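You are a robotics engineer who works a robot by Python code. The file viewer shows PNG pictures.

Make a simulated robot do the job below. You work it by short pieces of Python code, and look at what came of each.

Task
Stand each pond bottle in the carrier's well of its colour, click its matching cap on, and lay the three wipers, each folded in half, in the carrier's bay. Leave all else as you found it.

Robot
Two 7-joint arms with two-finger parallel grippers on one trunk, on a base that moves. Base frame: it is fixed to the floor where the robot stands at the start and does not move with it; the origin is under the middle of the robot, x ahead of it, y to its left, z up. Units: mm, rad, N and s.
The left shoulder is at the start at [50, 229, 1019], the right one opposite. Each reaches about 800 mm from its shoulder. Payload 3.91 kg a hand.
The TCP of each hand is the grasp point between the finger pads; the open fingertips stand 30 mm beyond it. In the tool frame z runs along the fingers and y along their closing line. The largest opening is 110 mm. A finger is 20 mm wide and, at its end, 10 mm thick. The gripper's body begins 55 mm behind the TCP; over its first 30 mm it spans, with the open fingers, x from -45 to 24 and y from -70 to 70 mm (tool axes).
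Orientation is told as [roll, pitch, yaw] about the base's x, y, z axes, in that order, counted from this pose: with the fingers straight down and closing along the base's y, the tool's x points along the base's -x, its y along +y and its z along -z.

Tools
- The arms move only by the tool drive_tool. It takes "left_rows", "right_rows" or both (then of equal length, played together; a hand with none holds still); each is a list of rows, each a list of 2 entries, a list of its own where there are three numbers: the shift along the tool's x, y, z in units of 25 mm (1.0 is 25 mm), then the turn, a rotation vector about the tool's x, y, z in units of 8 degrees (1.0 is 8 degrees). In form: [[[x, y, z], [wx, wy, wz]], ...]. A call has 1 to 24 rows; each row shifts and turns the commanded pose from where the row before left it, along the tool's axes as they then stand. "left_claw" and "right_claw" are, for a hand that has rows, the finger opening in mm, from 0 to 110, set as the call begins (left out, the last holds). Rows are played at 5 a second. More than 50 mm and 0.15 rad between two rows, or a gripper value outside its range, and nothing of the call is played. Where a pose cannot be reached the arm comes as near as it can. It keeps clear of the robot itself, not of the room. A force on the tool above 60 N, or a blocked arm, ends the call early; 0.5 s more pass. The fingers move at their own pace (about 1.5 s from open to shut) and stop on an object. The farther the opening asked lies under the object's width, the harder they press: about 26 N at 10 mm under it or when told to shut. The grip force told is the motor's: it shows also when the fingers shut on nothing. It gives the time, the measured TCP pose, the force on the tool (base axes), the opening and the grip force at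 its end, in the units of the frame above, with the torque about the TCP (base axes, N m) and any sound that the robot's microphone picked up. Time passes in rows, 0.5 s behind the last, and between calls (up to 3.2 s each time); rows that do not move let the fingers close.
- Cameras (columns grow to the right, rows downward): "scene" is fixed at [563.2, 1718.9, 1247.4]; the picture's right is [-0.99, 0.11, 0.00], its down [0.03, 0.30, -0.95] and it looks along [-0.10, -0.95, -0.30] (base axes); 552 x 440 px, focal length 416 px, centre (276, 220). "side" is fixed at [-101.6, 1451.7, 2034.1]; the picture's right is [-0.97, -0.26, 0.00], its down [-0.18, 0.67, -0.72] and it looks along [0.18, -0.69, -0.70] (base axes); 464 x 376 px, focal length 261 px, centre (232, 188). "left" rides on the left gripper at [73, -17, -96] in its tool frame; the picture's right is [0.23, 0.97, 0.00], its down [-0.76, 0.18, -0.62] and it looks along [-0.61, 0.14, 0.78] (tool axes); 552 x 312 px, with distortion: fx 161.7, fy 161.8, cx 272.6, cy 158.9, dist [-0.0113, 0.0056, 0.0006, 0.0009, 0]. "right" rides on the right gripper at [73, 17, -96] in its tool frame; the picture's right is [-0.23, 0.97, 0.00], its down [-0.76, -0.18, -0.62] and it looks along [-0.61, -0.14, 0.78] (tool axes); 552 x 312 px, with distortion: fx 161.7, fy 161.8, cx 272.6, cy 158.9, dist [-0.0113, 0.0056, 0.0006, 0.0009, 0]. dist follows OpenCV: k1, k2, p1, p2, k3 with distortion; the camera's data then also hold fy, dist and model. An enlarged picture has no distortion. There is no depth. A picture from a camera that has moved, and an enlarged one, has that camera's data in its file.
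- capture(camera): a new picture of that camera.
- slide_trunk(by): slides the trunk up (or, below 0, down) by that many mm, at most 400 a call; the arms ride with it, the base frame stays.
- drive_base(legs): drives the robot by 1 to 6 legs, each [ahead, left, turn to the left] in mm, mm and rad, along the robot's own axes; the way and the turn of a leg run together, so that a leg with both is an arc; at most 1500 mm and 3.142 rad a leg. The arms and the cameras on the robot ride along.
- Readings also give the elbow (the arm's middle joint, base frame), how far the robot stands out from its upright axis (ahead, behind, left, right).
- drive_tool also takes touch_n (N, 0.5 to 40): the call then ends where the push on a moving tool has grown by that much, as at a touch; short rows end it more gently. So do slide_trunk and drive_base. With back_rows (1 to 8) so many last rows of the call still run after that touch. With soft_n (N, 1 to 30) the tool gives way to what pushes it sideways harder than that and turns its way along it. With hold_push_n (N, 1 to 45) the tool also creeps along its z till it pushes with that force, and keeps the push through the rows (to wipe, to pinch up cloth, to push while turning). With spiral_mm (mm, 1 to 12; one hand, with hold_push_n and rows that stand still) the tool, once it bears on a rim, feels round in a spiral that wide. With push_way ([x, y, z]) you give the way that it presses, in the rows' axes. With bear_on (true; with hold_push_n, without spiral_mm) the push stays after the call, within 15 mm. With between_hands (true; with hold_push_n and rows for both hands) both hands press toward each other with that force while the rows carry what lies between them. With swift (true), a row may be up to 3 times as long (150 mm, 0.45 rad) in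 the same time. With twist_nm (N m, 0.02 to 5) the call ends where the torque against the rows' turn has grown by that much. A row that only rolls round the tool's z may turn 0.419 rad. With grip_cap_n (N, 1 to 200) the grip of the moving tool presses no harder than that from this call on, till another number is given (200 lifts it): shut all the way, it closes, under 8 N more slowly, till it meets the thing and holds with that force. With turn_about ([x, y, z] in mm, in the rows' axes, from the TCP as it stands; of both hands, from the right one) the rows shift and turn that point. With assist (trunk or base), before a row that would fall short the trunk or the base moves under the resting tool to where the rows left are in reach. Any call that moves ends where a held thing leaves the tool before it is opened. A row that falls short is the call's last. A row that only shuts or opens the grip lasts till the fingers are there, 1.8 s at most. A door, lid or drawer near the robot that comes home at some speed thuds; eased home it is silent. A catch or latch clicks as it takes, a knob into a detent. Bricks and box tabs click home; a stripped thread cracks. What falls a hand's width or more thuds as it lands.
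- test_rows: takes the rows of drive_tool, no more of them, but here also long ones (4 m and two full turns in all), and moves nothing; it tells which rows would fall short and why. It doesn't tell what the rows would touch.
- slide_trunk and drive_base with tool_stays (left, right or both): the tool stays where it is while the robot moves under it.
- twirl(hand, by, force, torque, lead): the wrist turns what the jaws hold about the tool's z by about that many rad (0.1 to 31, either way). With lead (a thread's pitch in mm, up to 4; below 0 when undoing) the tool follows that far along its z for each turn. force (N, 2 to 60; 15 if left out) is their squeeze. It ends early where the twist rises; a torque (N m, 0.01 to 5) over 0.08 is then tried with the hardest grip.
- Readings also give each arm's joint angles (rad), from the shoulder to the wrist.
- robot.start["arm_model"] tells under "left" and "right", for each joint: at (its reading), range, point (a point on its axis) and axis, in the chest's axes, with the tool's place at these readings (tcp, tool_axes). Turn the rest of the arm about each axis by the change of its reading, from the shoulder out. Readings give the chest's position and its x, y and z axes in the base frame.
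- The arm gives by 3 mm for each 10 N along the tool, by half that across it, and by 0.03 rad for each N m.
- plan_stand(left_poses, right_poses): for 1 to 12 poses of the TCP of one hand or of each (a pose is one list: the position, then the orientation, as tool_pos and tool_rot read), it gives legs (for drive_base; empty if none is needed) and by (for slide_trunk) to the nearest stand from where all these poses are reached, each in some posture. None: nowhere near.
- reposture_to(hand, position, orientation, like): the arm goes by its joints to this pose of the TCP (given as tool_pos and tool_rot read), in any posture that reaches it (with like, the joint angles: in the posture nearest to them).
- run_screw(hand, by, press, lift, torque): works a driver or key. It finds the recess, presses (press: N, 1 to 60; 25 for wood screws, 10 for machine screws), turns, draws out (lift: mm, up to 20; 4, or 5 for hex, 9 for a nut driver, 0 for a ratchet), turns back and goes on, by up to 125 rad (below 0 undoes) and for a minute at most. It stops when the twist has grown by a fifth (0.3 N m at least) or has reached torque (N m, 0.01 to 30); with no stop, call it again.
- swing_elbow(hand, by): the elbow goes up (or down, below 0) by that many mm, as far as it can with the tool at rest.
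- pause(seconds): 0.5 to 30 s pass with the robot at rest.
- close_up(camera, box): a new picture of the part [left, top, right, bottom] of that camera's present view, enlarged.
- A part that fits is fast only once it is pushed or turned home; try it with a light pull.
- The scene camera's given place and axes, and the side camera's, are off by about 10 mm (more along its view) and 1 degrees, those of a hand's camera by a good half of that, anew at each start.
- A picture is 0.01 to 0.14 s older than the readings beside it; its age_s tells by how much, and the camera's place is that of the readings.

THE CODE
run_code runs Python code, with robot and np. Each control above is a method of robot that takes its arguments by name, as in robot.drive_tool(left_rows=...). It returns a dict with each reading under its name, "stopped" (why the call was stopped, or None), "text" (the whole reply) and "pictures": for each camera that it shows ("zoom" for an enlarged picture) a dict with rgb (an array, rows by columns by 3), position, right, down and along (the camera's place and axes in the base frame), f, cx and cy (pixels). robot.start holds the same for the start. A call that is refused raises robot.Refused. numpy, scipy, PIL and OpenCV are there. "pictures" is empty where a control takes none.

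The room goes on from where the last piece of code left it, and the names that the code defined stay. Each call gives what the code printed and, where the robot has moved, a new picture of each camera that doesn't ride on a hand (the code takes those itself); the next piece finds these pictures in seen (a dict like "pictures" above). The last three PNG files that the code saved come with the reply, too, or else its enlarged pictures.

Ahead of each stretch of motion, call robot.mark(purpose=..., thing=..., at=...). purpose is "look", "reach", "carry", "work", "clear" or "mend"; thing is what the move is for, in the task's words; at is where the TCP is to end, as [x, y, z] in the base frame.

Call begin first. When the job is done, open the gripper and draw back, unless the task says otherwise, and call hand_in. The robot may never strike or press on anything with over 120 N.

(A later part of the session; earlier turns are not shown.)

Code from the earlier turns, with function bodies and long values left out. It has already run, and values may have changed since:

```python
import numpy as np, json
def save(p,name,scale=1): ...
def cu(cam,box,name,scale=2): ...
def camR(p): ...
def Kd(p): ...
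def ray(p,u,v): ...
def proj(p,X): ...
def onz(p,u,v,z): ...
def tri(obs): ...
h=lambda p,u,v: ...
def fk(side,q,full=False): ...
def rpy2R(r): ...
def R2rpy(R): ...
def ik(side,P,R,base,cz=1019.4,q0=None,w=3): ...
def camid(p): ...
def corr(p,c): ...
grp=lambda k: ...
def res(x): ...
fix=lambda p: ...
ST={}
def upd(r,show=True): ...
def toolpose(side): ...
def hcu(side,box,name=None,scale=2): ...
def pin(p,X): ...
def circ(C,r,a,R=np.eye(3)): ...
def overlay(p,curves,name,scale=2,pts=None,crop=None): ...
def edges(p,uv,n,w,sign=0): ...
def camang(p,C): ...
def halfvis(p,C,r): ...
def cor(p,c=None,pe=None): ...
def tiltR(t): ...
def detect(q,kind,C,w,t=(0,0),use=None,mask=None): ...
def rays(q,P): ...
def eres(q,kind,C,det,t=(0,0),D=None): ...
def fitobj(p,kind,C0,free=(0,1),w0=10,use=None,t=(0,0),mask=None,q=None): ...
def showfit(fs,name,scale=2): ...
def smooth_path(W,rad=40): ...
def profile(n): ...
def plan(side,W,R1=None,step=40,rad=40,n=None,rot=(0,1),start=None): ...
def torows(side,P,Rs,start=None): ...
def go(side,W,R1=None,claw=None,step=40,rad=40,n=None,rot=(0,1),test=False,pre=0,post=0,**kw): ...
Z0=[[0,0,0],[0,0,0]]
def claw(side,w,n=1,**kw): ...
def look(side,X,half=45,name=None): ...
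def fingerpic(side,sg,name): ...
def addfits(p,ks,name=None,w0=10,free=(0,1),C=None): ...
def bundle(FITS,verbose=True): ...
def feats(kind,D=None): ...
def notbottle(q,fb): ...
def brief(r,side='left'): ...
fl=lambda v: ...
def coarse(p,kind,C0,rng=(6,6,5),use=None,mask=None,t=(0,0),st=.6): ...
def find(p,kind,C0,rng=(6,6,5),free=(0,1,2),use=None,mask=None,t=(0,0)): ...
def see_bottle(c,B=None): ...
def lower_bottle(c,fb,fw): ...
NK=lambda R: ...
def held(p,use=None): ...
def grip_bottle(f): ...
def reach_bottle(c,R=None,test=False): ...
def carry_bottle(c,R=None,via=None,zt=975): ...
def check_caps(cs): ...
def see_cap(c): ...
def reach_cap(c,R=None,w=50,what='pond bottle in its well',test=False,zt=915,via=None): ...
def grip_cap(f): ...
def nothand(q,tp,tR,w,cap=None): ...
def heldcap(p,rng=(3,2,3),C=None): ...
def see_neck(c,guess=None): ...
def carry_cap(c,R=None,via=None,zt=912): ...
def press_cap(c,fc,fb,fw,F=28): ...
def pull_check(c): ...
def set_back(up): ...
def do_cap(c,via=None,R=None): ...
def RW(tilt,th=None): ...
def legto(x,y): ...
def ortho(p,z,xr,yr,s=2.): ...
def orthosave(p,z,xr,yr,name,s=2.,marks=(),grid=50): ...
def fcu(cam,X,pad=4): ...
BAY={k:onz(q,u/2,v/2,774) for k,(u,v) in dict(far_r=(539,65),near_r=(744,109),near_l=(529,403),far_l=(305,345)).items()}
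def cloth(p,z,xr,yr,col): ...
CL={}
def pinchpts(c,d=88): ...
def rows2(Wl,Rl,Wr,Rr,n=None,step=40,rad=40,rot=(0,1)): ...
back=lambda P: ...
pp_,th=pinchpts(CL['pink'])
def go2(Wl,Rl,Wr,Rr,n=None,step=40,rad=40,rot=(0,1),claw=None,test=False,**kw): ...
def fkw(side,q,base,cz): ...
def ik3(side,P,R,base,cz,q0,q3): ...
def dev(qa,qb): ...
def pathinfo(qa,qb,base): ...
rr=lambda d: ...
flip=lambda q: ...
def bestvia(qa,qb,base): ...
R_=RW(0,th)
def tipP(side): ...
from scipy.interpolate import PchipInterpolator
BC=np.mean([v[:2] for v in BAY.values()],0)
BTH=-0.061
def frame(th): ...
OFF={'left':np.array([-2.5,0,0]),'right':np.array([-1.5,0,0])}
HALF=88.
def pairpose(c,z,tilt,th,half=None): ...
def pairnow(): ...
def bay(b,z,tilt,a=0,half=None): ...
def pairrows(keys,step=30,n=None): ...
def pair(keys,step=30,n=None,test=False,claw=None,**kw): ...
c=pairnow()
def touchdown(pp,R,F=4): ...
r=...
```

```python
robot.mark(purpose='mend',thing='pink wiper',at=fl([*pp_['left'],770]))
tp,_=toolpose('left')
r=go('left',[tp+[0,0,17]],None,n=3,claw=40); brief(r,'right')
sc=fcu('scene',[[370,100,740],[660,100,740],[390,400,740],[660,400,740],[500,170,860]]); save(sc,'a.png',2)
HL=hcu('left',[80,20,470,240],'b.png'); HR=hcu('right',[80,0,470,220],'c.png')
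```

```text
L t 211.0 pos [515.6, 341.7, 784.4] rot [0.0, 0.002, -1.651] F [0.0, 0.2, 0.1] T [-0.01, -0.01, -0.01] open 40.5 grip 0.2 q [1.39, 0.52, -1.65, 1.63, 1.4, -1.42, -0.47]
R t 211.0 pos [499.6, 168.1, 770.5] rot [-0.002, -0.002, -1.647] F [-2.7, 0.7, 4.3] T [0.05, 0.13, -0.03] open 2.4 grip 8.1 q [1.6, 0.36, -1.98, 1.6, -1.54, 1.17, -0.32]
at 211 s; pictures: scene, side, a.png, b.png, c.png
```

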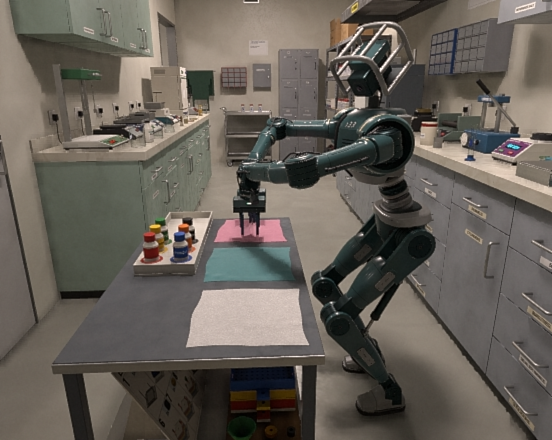

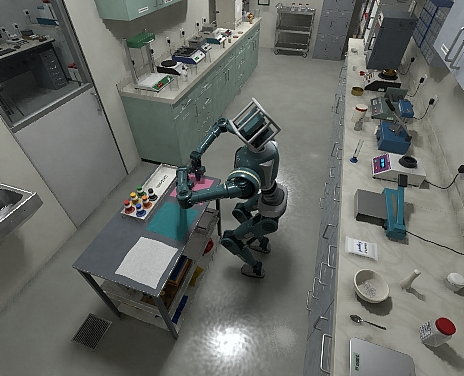

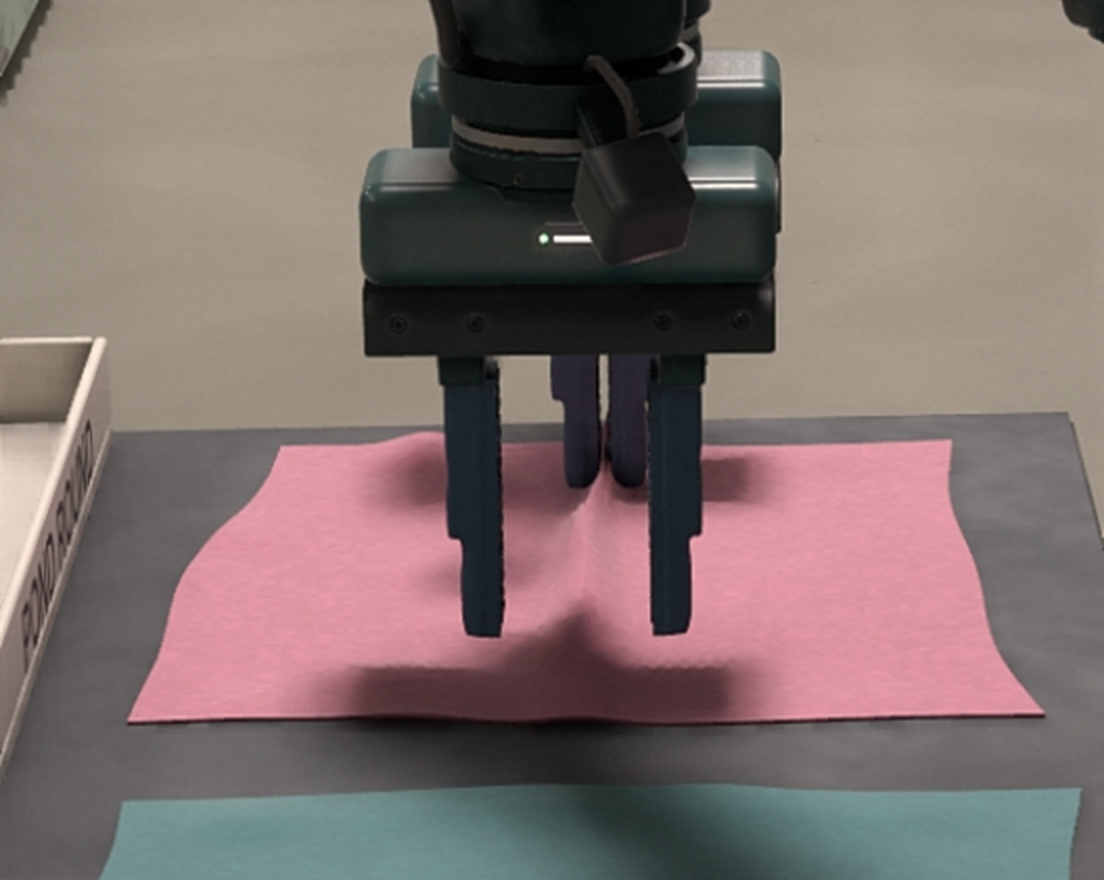

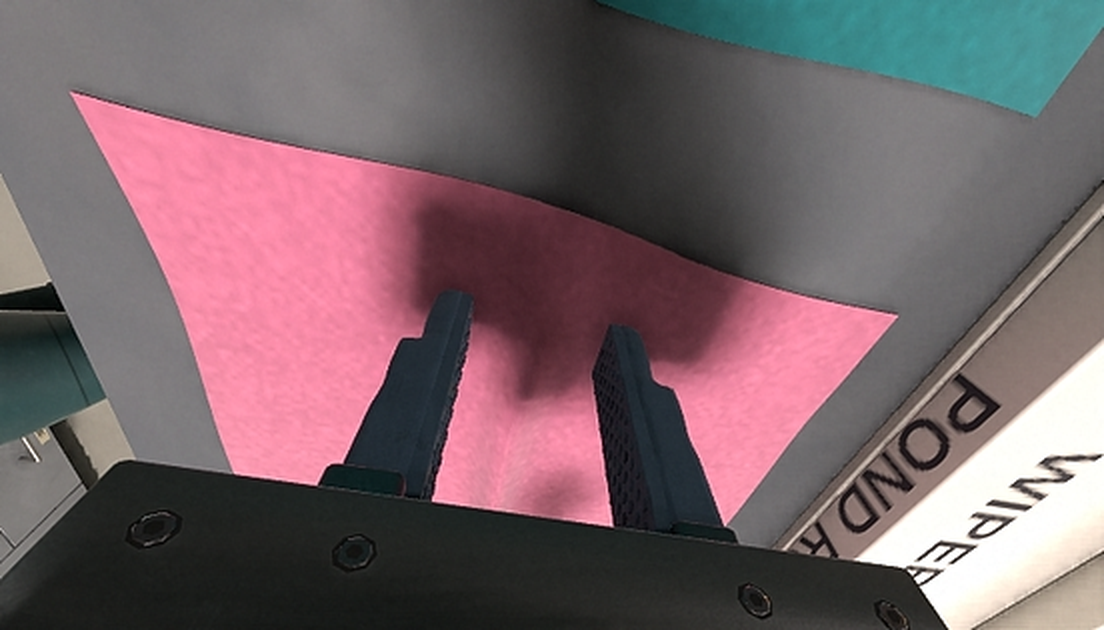

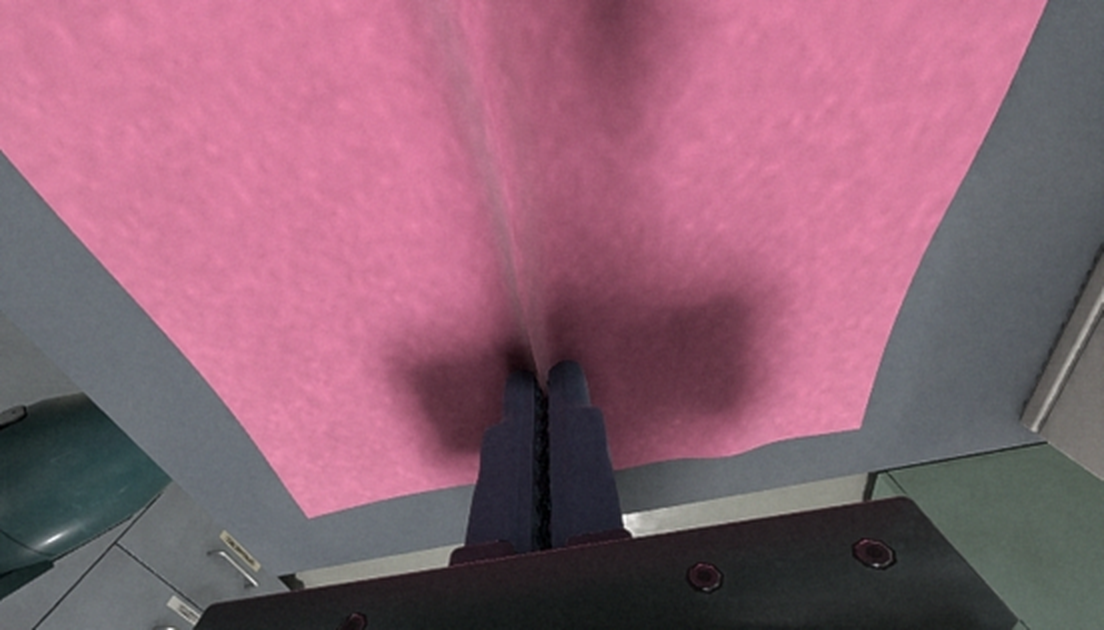

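```python
tp,_=toolpose('left')
r=go('left',[[tp[0]+.5,tp[1],770]],None,n=3)
r=upd(robot.drive_tool(left_rows=[Z0]*5,hold_push_n=4),False); brief(r,'left')
r=upd(robot.drive_tool(left_rows=[Z0]*1,hold_push_n=4,left_claw=0),False); brief(r,'both')
sc=fcu('scene',[[370,100,740],[660,100,740],[390,400,740],[660,400,740],[500,170,860]]); save(sc,'a.png',2)
HL=hcu('left',[80,20,470,240],'b.png')
```

```text
L t 212.0 pos [515.9, 342.2, 770.3] rot [0.0, 0.0, -1.651] F [-0.1, 0.1, -0.1] T [-0.01, -0.02, -0.01] open 40.5 grip 0.1 q [1.36, 0.51, -1.66, 1.61, 1.38, -1.39, -0.48]
L t 213.4 pos [516.2, 341.8, 768.7] rot [0.005, 0.0, -1.651] F [0.5, 0.6, 4.0] T [0.01, 0.06, -0.02] open 40.0 grip 0.1 q [1.36, 0.51, -1.66, 1.61, 1.37, -1.39, -0.48]
L t 218.6 pos [516.0, 341.8, 768.5] rot [0.003, 0.0, -1.648] F [-0.1, 0.8, 3.6] T [0.0, -0.01, -0.01] open 2.9 grip 3.9 q [1.36, 0.51, -1.66, 1.61, 1.37, -1.39, -0.48]
R t 218.6 pos [499.6, 168.1, 770.5] rot [-0.002, -0.002, -1.647] F [-2.6, 0.7, 4.1] T [0.04, 0.1, -0.03] open 2.4 grip 8.5 q [1.6, 0.36, -1.98, 1.6, -1.54, 1.17, -0.32]
at 219 s; pictures: scene, side, a.png, b.png
```

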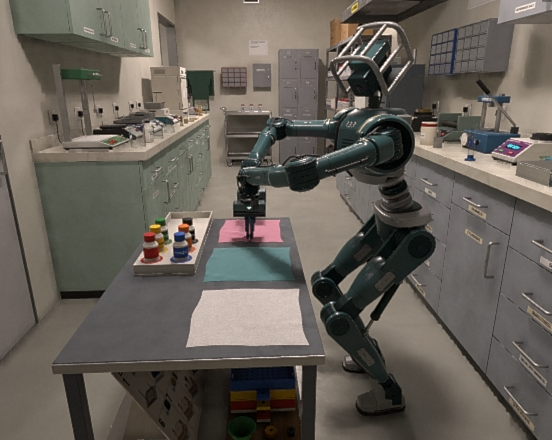

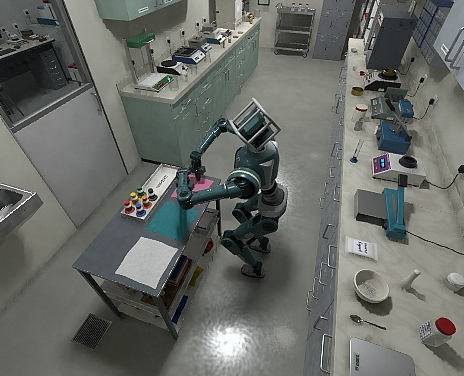

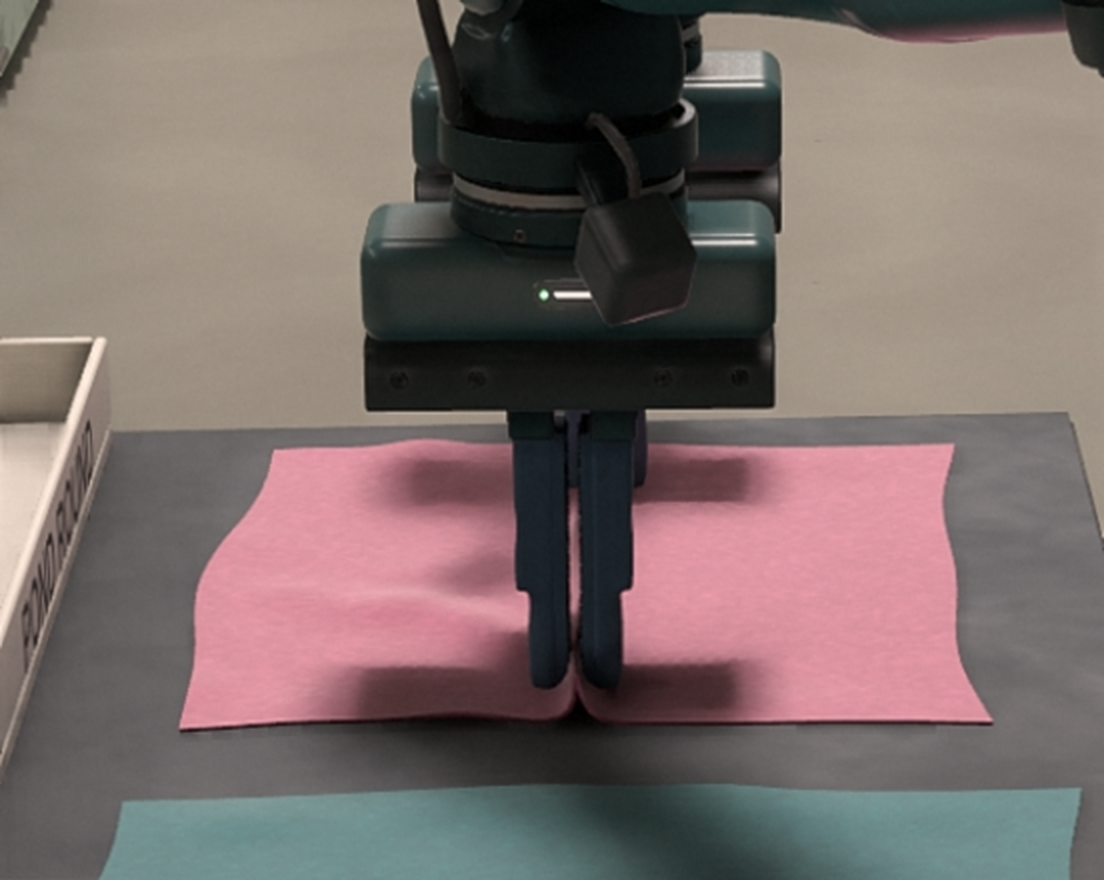

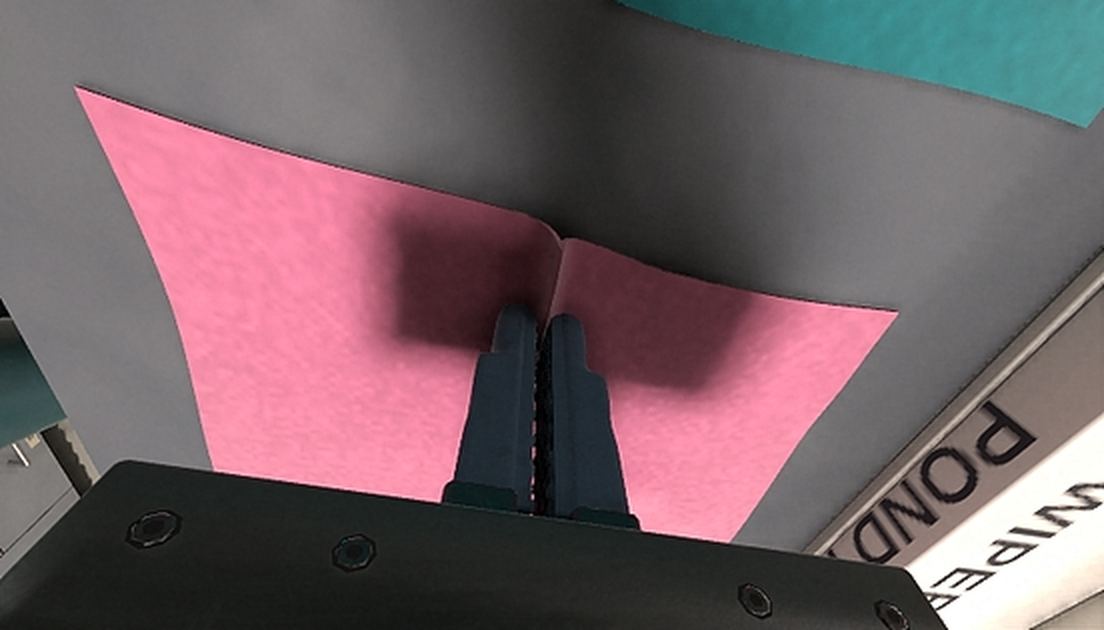

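```python
c=pairnow(); print(np.round(c,3).tolist()); HALF=c[5]
robot.mark(purpose='work',thing='pink wiper',at=fl([*pp_['left'],930]))
r=pair([[c[0],c[1],800,0,c[4],HALF],[c[0]+25,c[1],900,6,-.08,HALF]],step=22)
def views(X=None):
    X=X or [[430,100,740],[880,100,740],[430,420,740],[880,420,740],[520,170,930]]
    sc=fcu('scene',X); save(sc,'a.png',2); sd=fcu('side',X); save(sd,'b.png',2); return sc,sd
sc,sd=views(); HL=hcu('left',[60,0,490,240],'c.png')
```

```text
[509.813, 254.919, 739.5, 0.172, -0.101, 87.316]
L t 221.1 pos [536.7, 342.9, 927.5] rot [0.1, -0.003, -1.657] F [-0.2, 0.1, -0.3] T [-0.01, -0.02, -0.01] open 2.6 grip 2.9 q [1.62, 0.54, -1.5, 1.68, 1.53, -1.61, -0.48]
R t 221.1 pos [524.9, 167.4, 927.5] rot [0.107, 0.002, -1.653] F [0.4, 0.2, -0.4] T [-0.01, 0.06, -0.01] open 2.4 grip 7.9 q [1.87, 0.41, -1.84, 1.64, -1.4, 1.38, -0.34]
at 222 s; pictures: scene, side, a.png, b.png, c.png
```

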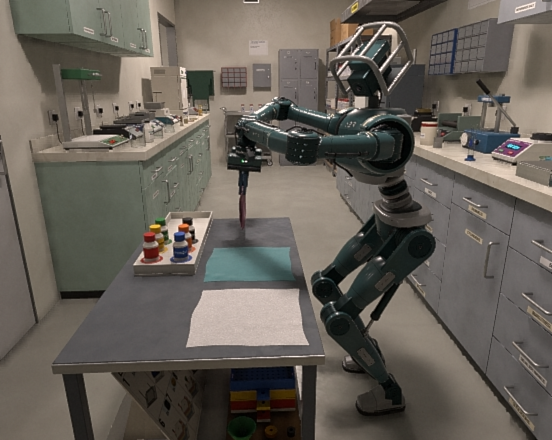

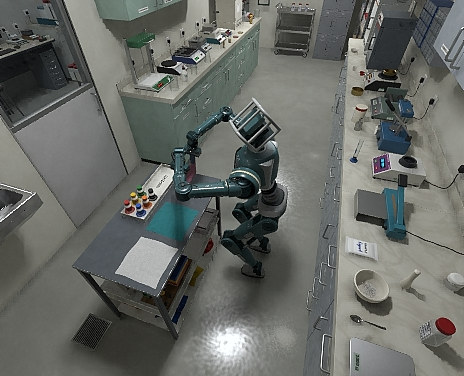

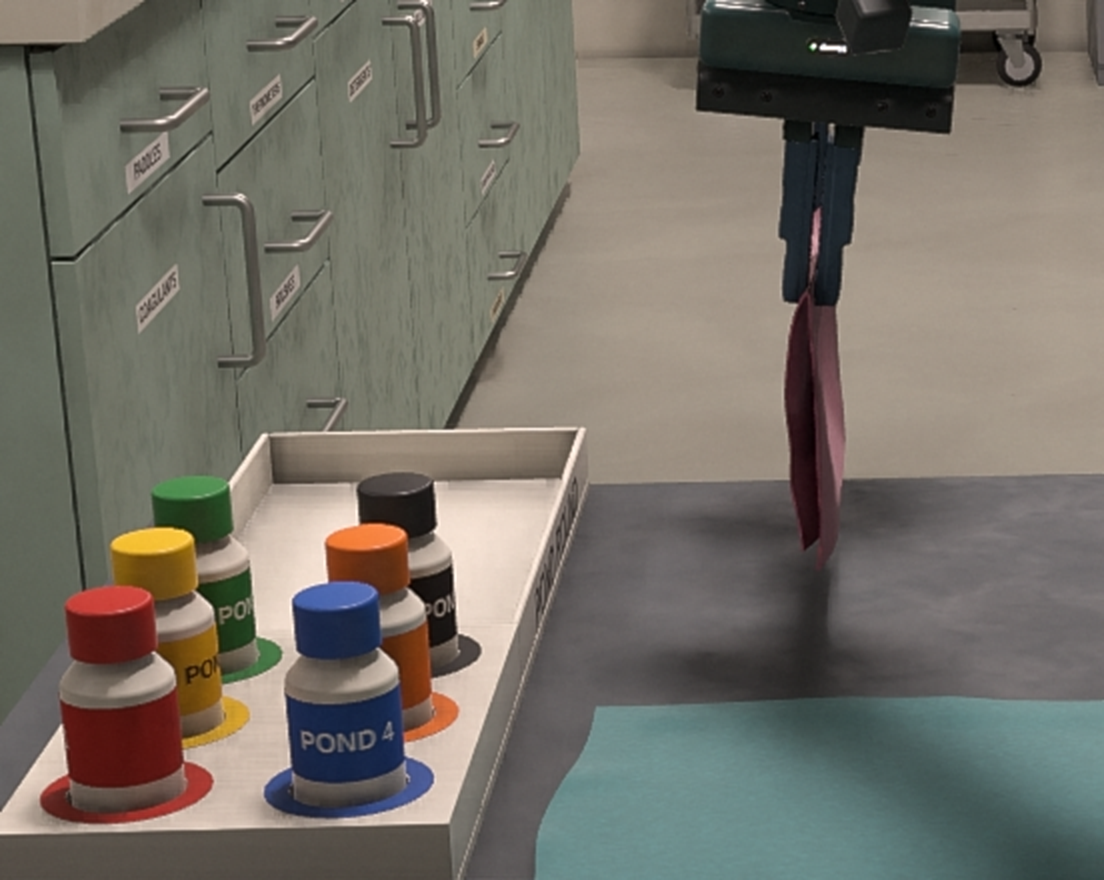

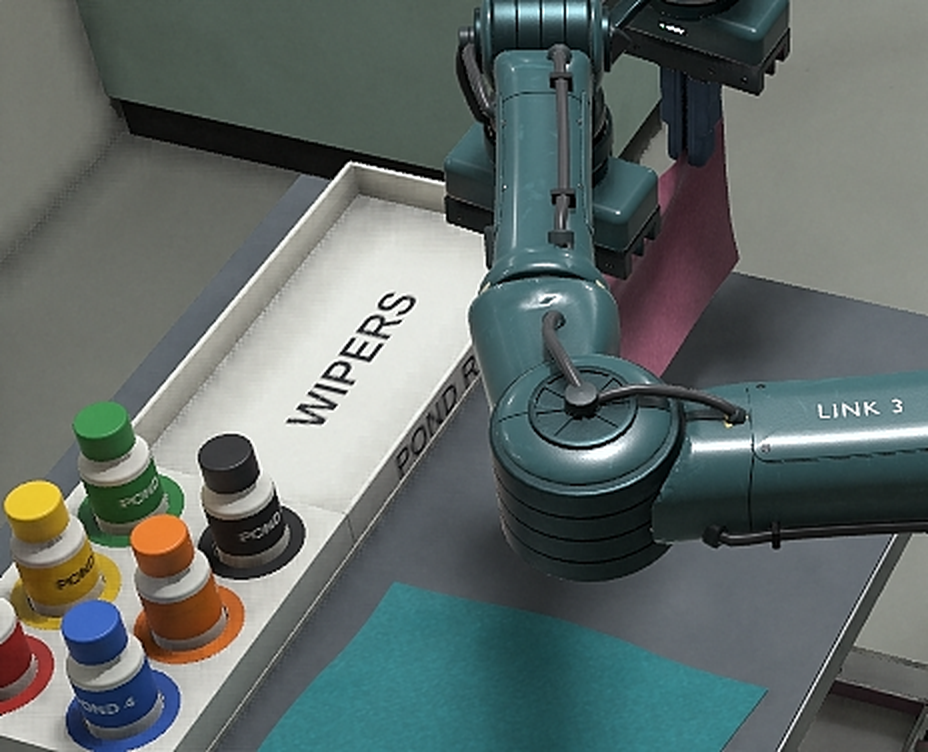

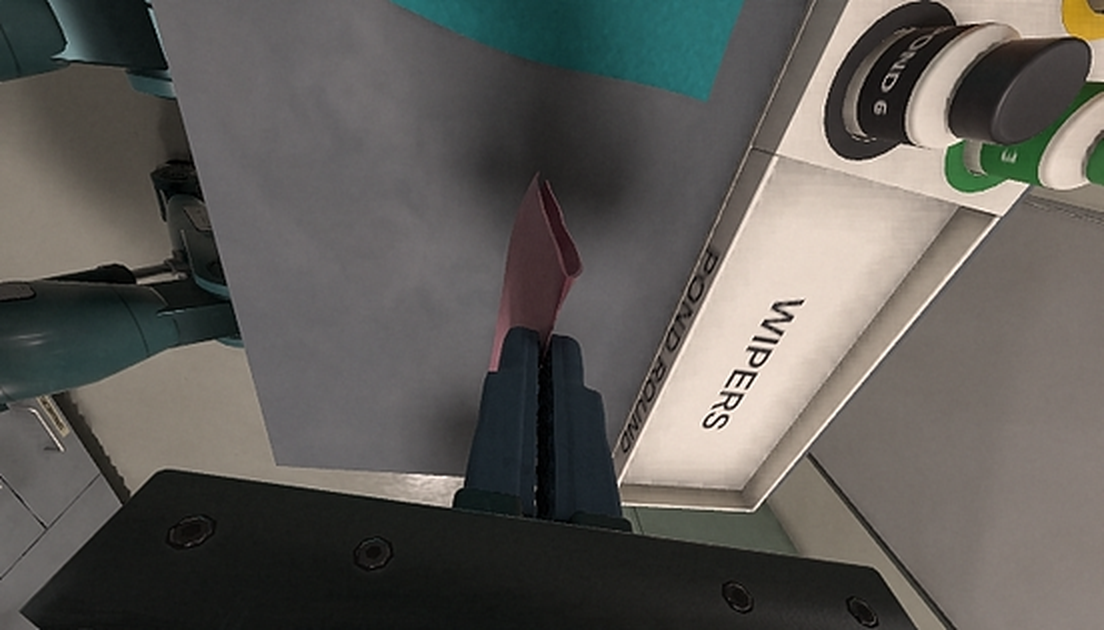

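```python
robot.mark(purpose='carry',thing='pink wiper',at=fl(pairpose(bay(-42,762,28)[:2],762,28,BTH)['left'][0]))
r=pair([bay(-60,912,25),bay(85,908,48),bay(100,885,52)],step=28)
sc,sd=views([[600,100,740],[900,100,740],[600,420,740],[900,420,740],[750,170,950]]); HL=hcu('left',[60,0,490,240],'c.png')
```

```text
L t 225.3 pos [827.7, 335.8, 904.9] rot [0.909, 0.004, -1.632] F [0.1, -0.6, -1.1] T [-0.1, -0.11, -0.11] open 2.6 grip 3.0 q [1.49, 0.12, -1.61, 0.63, 0.96, -0.73, -0.78]
R t 225.3 pos [817.1, 162.3, 902.6] rot [0.906, 0.0, -1.623] F [0.3, 2.1, -0.6] T [0.0, -0.04, 0.03] open 2.4 grip 7.2 q [1.56, -0.08, -1.93, 0.45, -1.91, 0.68, -0.69]
at 226 s; pictures: scene, side, a.png, b.png, c.png
```

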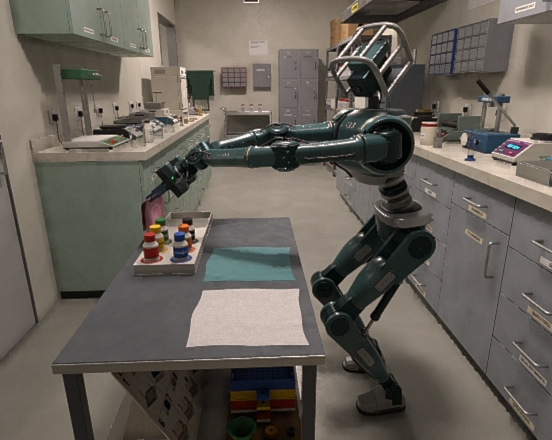

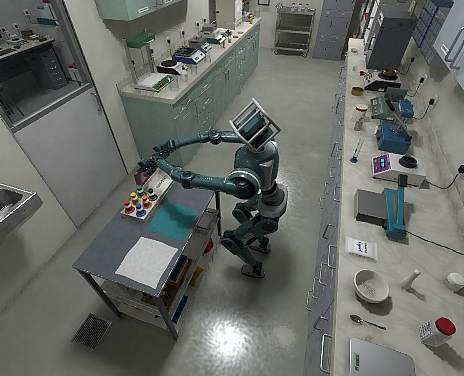

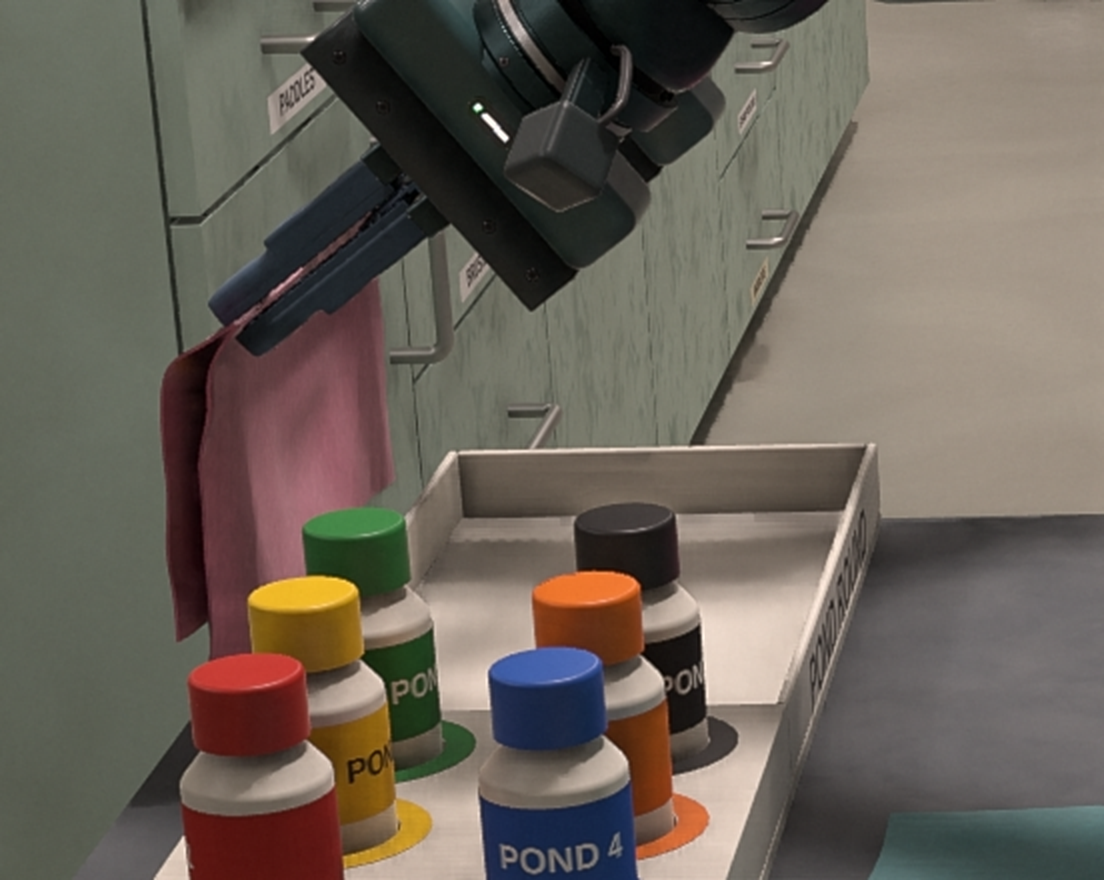

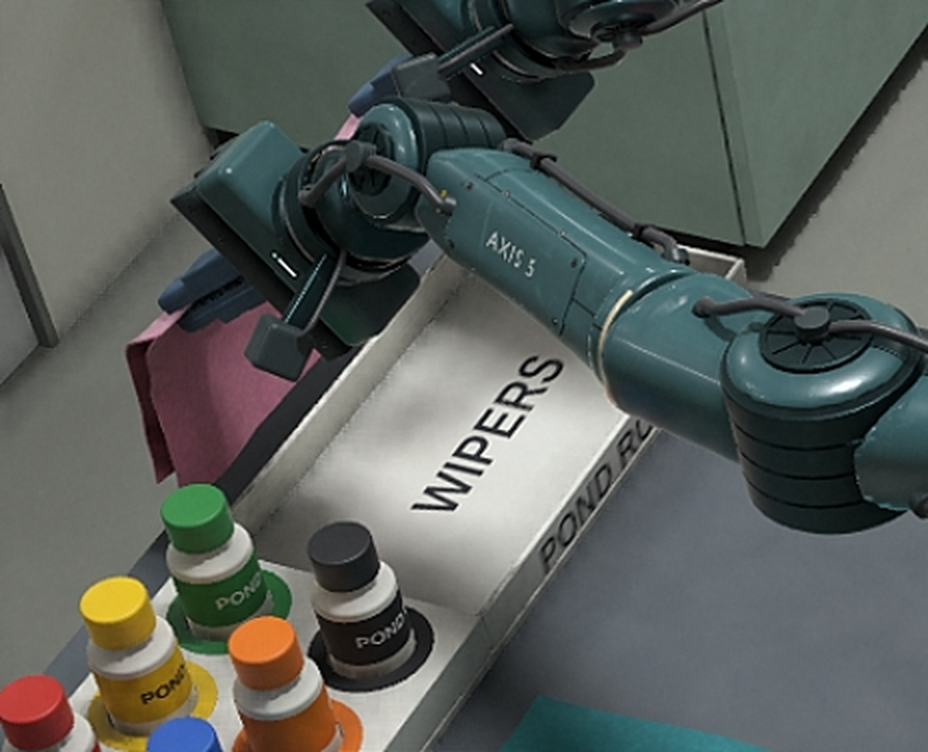

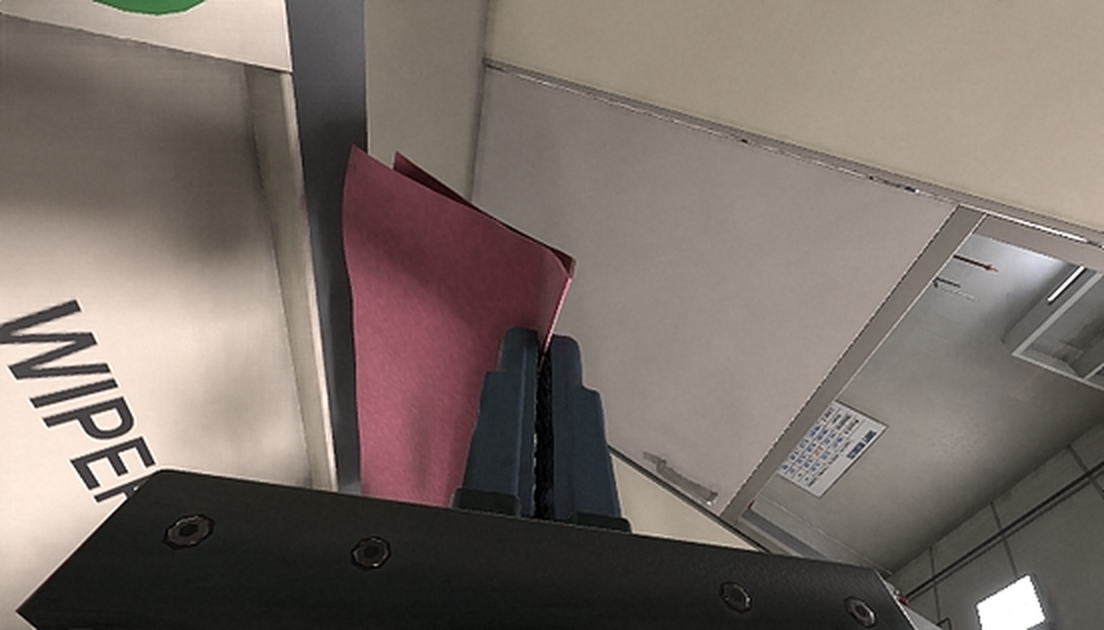

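```python
r=pair([bay(80,858,48),bay(35,815,40),bay(-10,778,30),bay(-46,758,22)],step=14)
sc,sd=views([[600,100,740],[860,100,740],[600,420,740],[860,420,740],[750,170,850]]); HL=hcu('left',[60,0,552,240],'b.png'); HR=hcu('right',[60,0,552,240],'c.png')
```

```text
L t 229.8 pos [695.5, 343.0, 785.4] rot [0.388, -0.003, -1.625] F [0.0, -0.3, -0.5] T [-0.07, -0.03, -0.01] open 2.6 grip 3.2 q [1.38, 0.3, -1.62, 1.04, 1.18, -1.11, -0.74]
R t 229.8 pos [685.4, 168.6, 785.5] rot [0.389, 0.002, -1.634] F [0.5, 1.1, -0.6] T [0.0, 0.0, 0.01] open 2.4 grip 7.8 q [1.53, 0.13, -1.95, 0.95, -1.71, 0.99, -0.6]
at 230 s; pictures: scene, side, a.png, b.png, c.png
```

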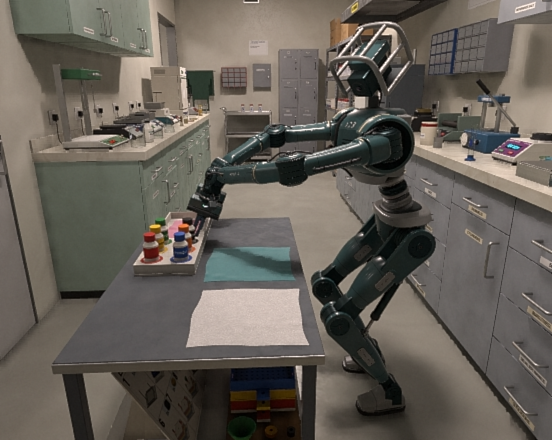

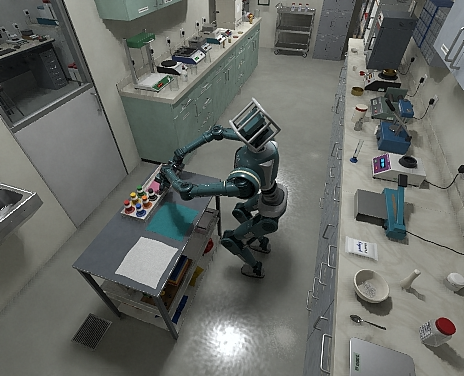

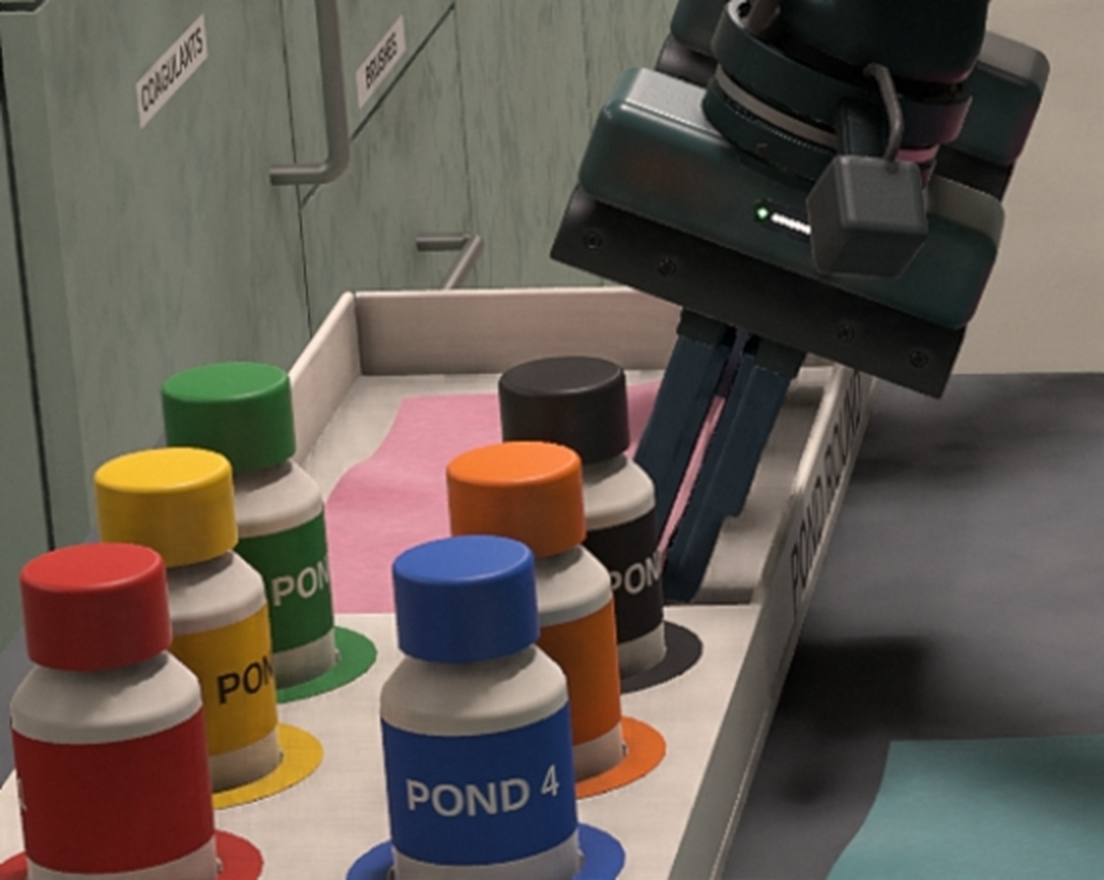

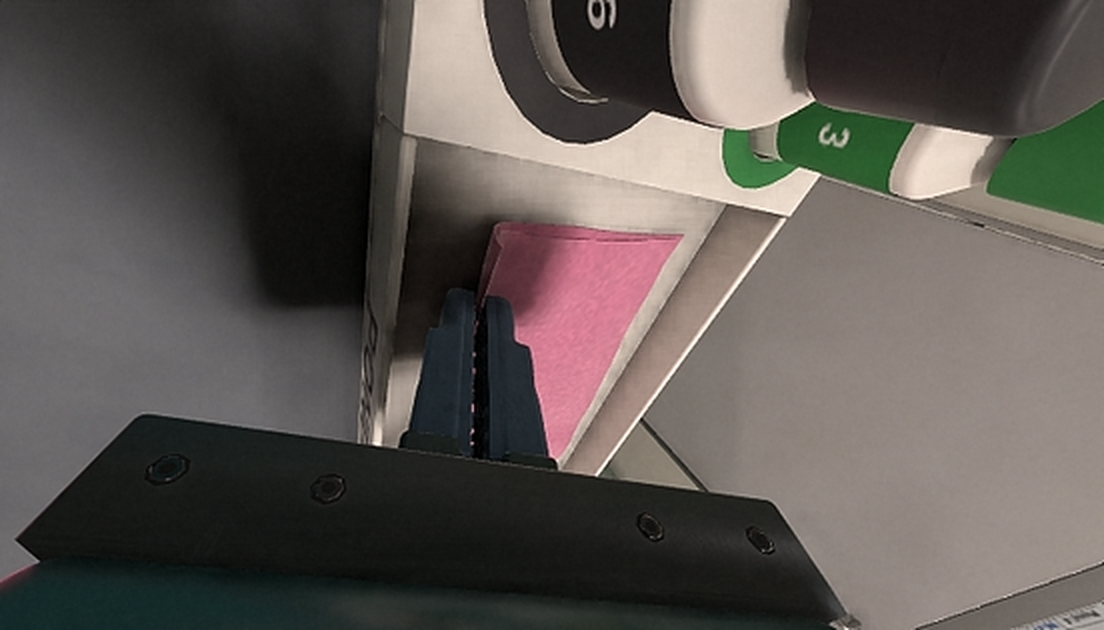

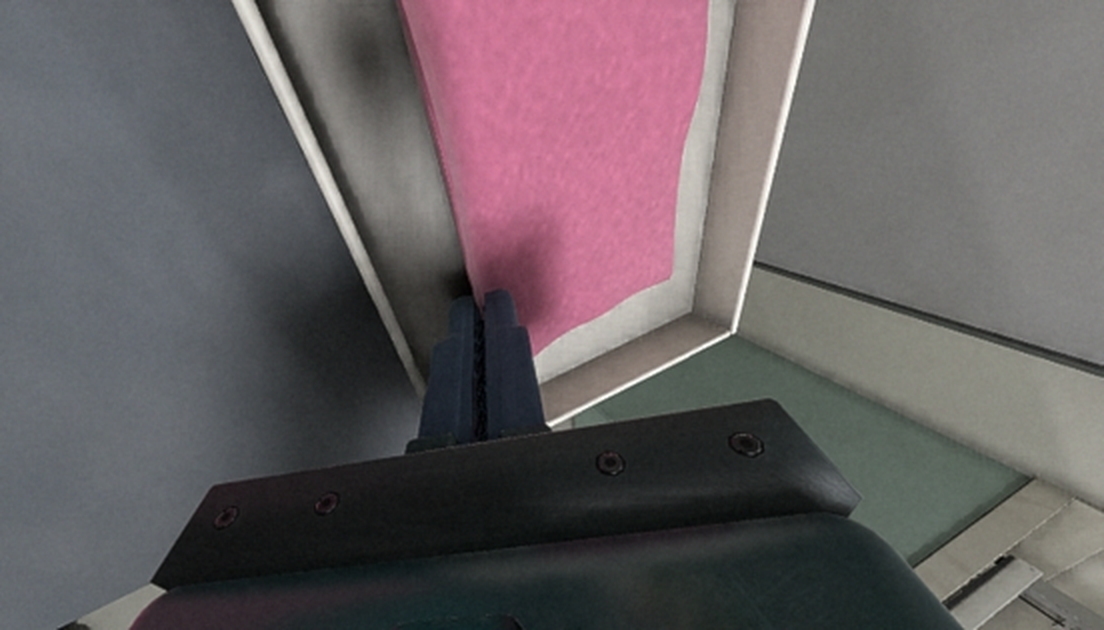

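```python
def release_and_back(b,z,tl,zh=800):
    robot.mark(purpose='clear',thing='wiper in the bay',at=fl(pairpose(bay(b-20,z+50,tl)[:2],z+50,tl,BTH)['left'][0]))
    r=upd(robot.drive_tool(left_rows=[Z0],right_rows=[Z0],left_claw=15,right_claw=15),False); brief(r,'both')
    t=np.tan(np.radians(tl))
    return pair([bay(b-25*t,z+25,tl),bay(b-62*t,z+62,tl-3),bay(-150,830,6,half=88),[511,254.5,zh,0,-.078,88]],step=26)
r=release_and_back(-46,758,22)
sc,sd=views([[600,100,740],[860,100,740],[600,420,740],[860,420,740],[750,170,800]])
```

```text
L t 230.4 pos [695.4, 343.1, 785.3] rot [0.388, -0.002, -1.625] F [0.1, 0.7, -0.6] T [-0.06, -0.02, -0.01] open 14.7 grip 0.0 q [1.38, 0.3, -1.62, 1.04, 1.18, -1.11, -0.74]
R t 230.4 pos [685.6, 168.3, 785.6] rot [0.384, 0.002, -1.641] F [0.1, -0.1, -0.9] T [0.01, -0.02, 0.01] open 14.5 grip 0.1 q [1.53, 0.12, -1.94, 0.94, -1.7, 1.0, -0.61]
L t 233.3 pos [515.3, 342.4, 830.3] rot [0.0, 0.001, -1.651] F [0.1, 0.4, -0.3] T [-0.04, 0.0, 0.0] open 14.7 grip 0.0 q [1.43, 0.54, -1.56, 1.68, 1.44, -1.52, -0.47]
R t 233.3 pos [502.6, 166.5, 829.6] rot [0.002, 0.0, -1.642] F [0.0, 0.4, -0.3] T [-0.05, 0.01, 0.0] open 14.5 grip 0.0 q [1.68, 0.4, -1.9, 1.64, -1.48, 1.28, -0.33]
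at 233 s; pictures: scene, side, a.png, b.png
```

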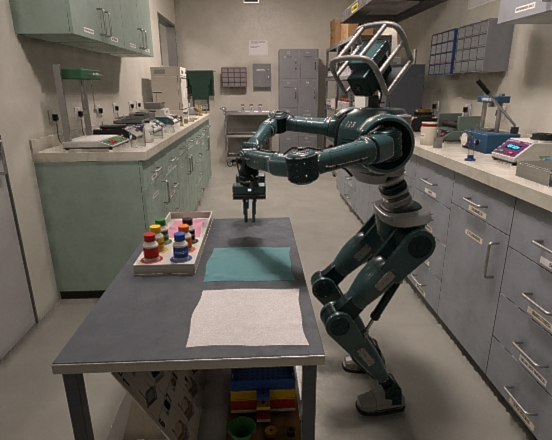

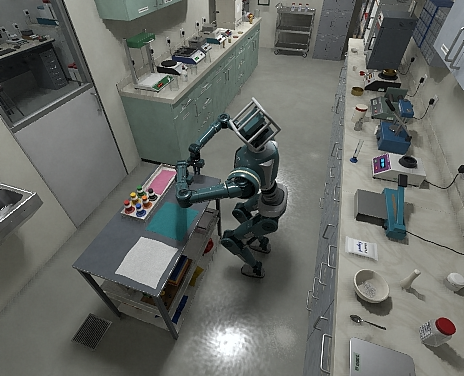

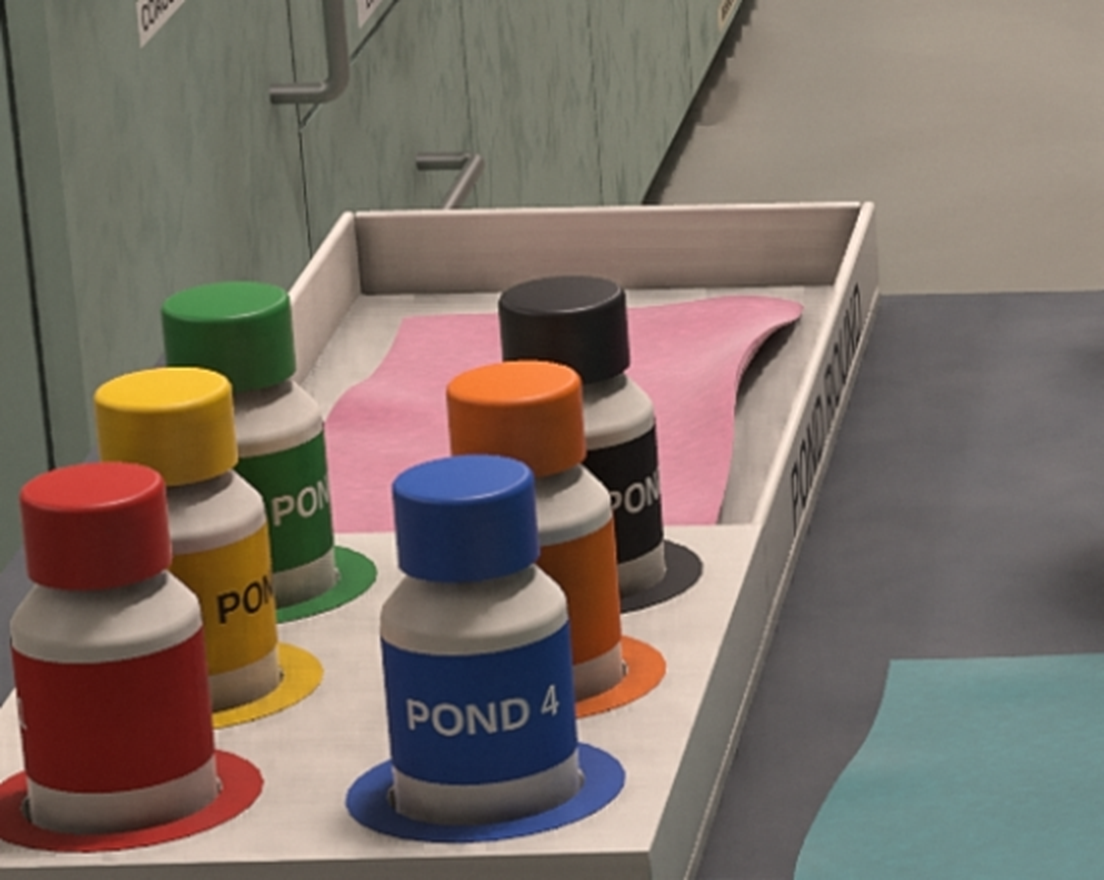

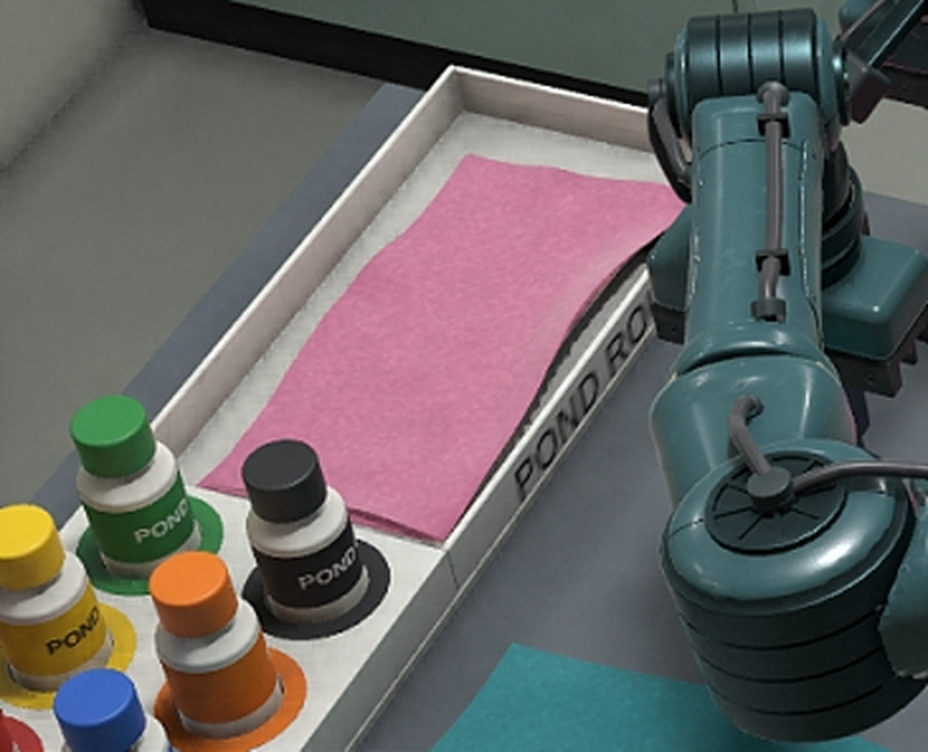

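```python
BOX={'teal':((375,670),(405,708)),'white':((395,700),(705,1005))}
def recheck(col,cam='scene'):
    xr,yr=BOX[col]; pp=fcu(cam,[[x,y,740] for x in xr for y in yr]); c=cloth(pp,740,xr,yr,col); print(col,'corners moved by',(c['K']-CL[col]['K']).tolist()); return c
recheck('teal')
pp_,th=pinchpts(CL['teal'])
robot.mark(purpose='reach',thing='teal wiper',at=fl([*pp_['left'],770]))
r=upd(robot.drive_base(legs=[legto(61,561)]),False); brief(r,'both'); print(r['robot x, y, heading'])
R_=RW(0,th)
def hover(pp,R,z=784):
    T={s:np.r_[pp[s],z]+OFF[s] for s in pp}
    return go2([T['left']+[0,0,15],T['left']],R,[T['right']+[0,0,15],T['right']],R,claw=40,rad=15,step=20)
r=hover(pp_,R_)
def fingercheck(col):
    xr,yr=BOX[col]; sc=fcu('scene',[[x,y,740] for x in xr for y in yr]+[[530,yr[0]+50,830]]); cv=[]
    for s in('left','right'):
        tp,tR=toolpose(s); w=ST[s+'_opening']/2
        for sg in(1,-1): cv+=[tp-OFF[s]+np.c_[np.full(40,x),np.full(40,sg*(w+.7)),np.linspace(-10,30,40)]@tR.T for x in(-9.5,9.5)]
    cv+=[np.array([np.r_[k,740]+[dx,dy,0] for dx in(-1,0,1) for dy in(-1,0,1)]) for k in CL[col]['K']]
    overlay(fix(sc),cv,'a.png')
fingercheck('teal')
```

```text
teal corners moved by [[11.5, -3.5], [0.5, 0.0], [0.0, 0.5], [0.0, 0.5]]
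L t 236.4 pos [531.7, 646.1, 830.1] rot [0.0, 0.0, -1.653] F [0.0, 0.2, 0.0] T [-0.02, -0.01, 0.0] open 14.7 grip 0.0 q [1.43, 0.54, -1.56, 1.68, 1.44, -1.52, -0.47]
R t 236.4 pos [519.1, 469.9, 830.0] rot [0.002, -0.003, -1.651] F [0.1, 0.2, -0.1] T [-0.02, 0.02, 0.0] open 14.5 grip 0.1 q [1.68, 0.4, -1.9, 1.64, -1.48, 1.29, -0.32]
[58.0, 563.0, -0.046]
L t 237.5 pos [534.6, 641.5, 784.2] rot [0.0, 0.0, -1.653] F [0.0, 0.1, 0.0] T [0.0, -0.01, -0.01] open 39.6 grip 0.0 q [1.35, 0.51, -1.59, 1.62, 1.37, -1.45, -0.48]
R t 237.5 pos [519.5, 465.4, 783.9] rot [0.002, -0.002, -1.651] F [0.1, 0.1, 0.0] T [-0.01, 0.02, 0.01] open 40.5 grip 0.0 q [1.6, 0.39, -1.94, 1.61, -1.56, 1.22, -0.33]
at 238 s; pictures: scene, side, a.png
```

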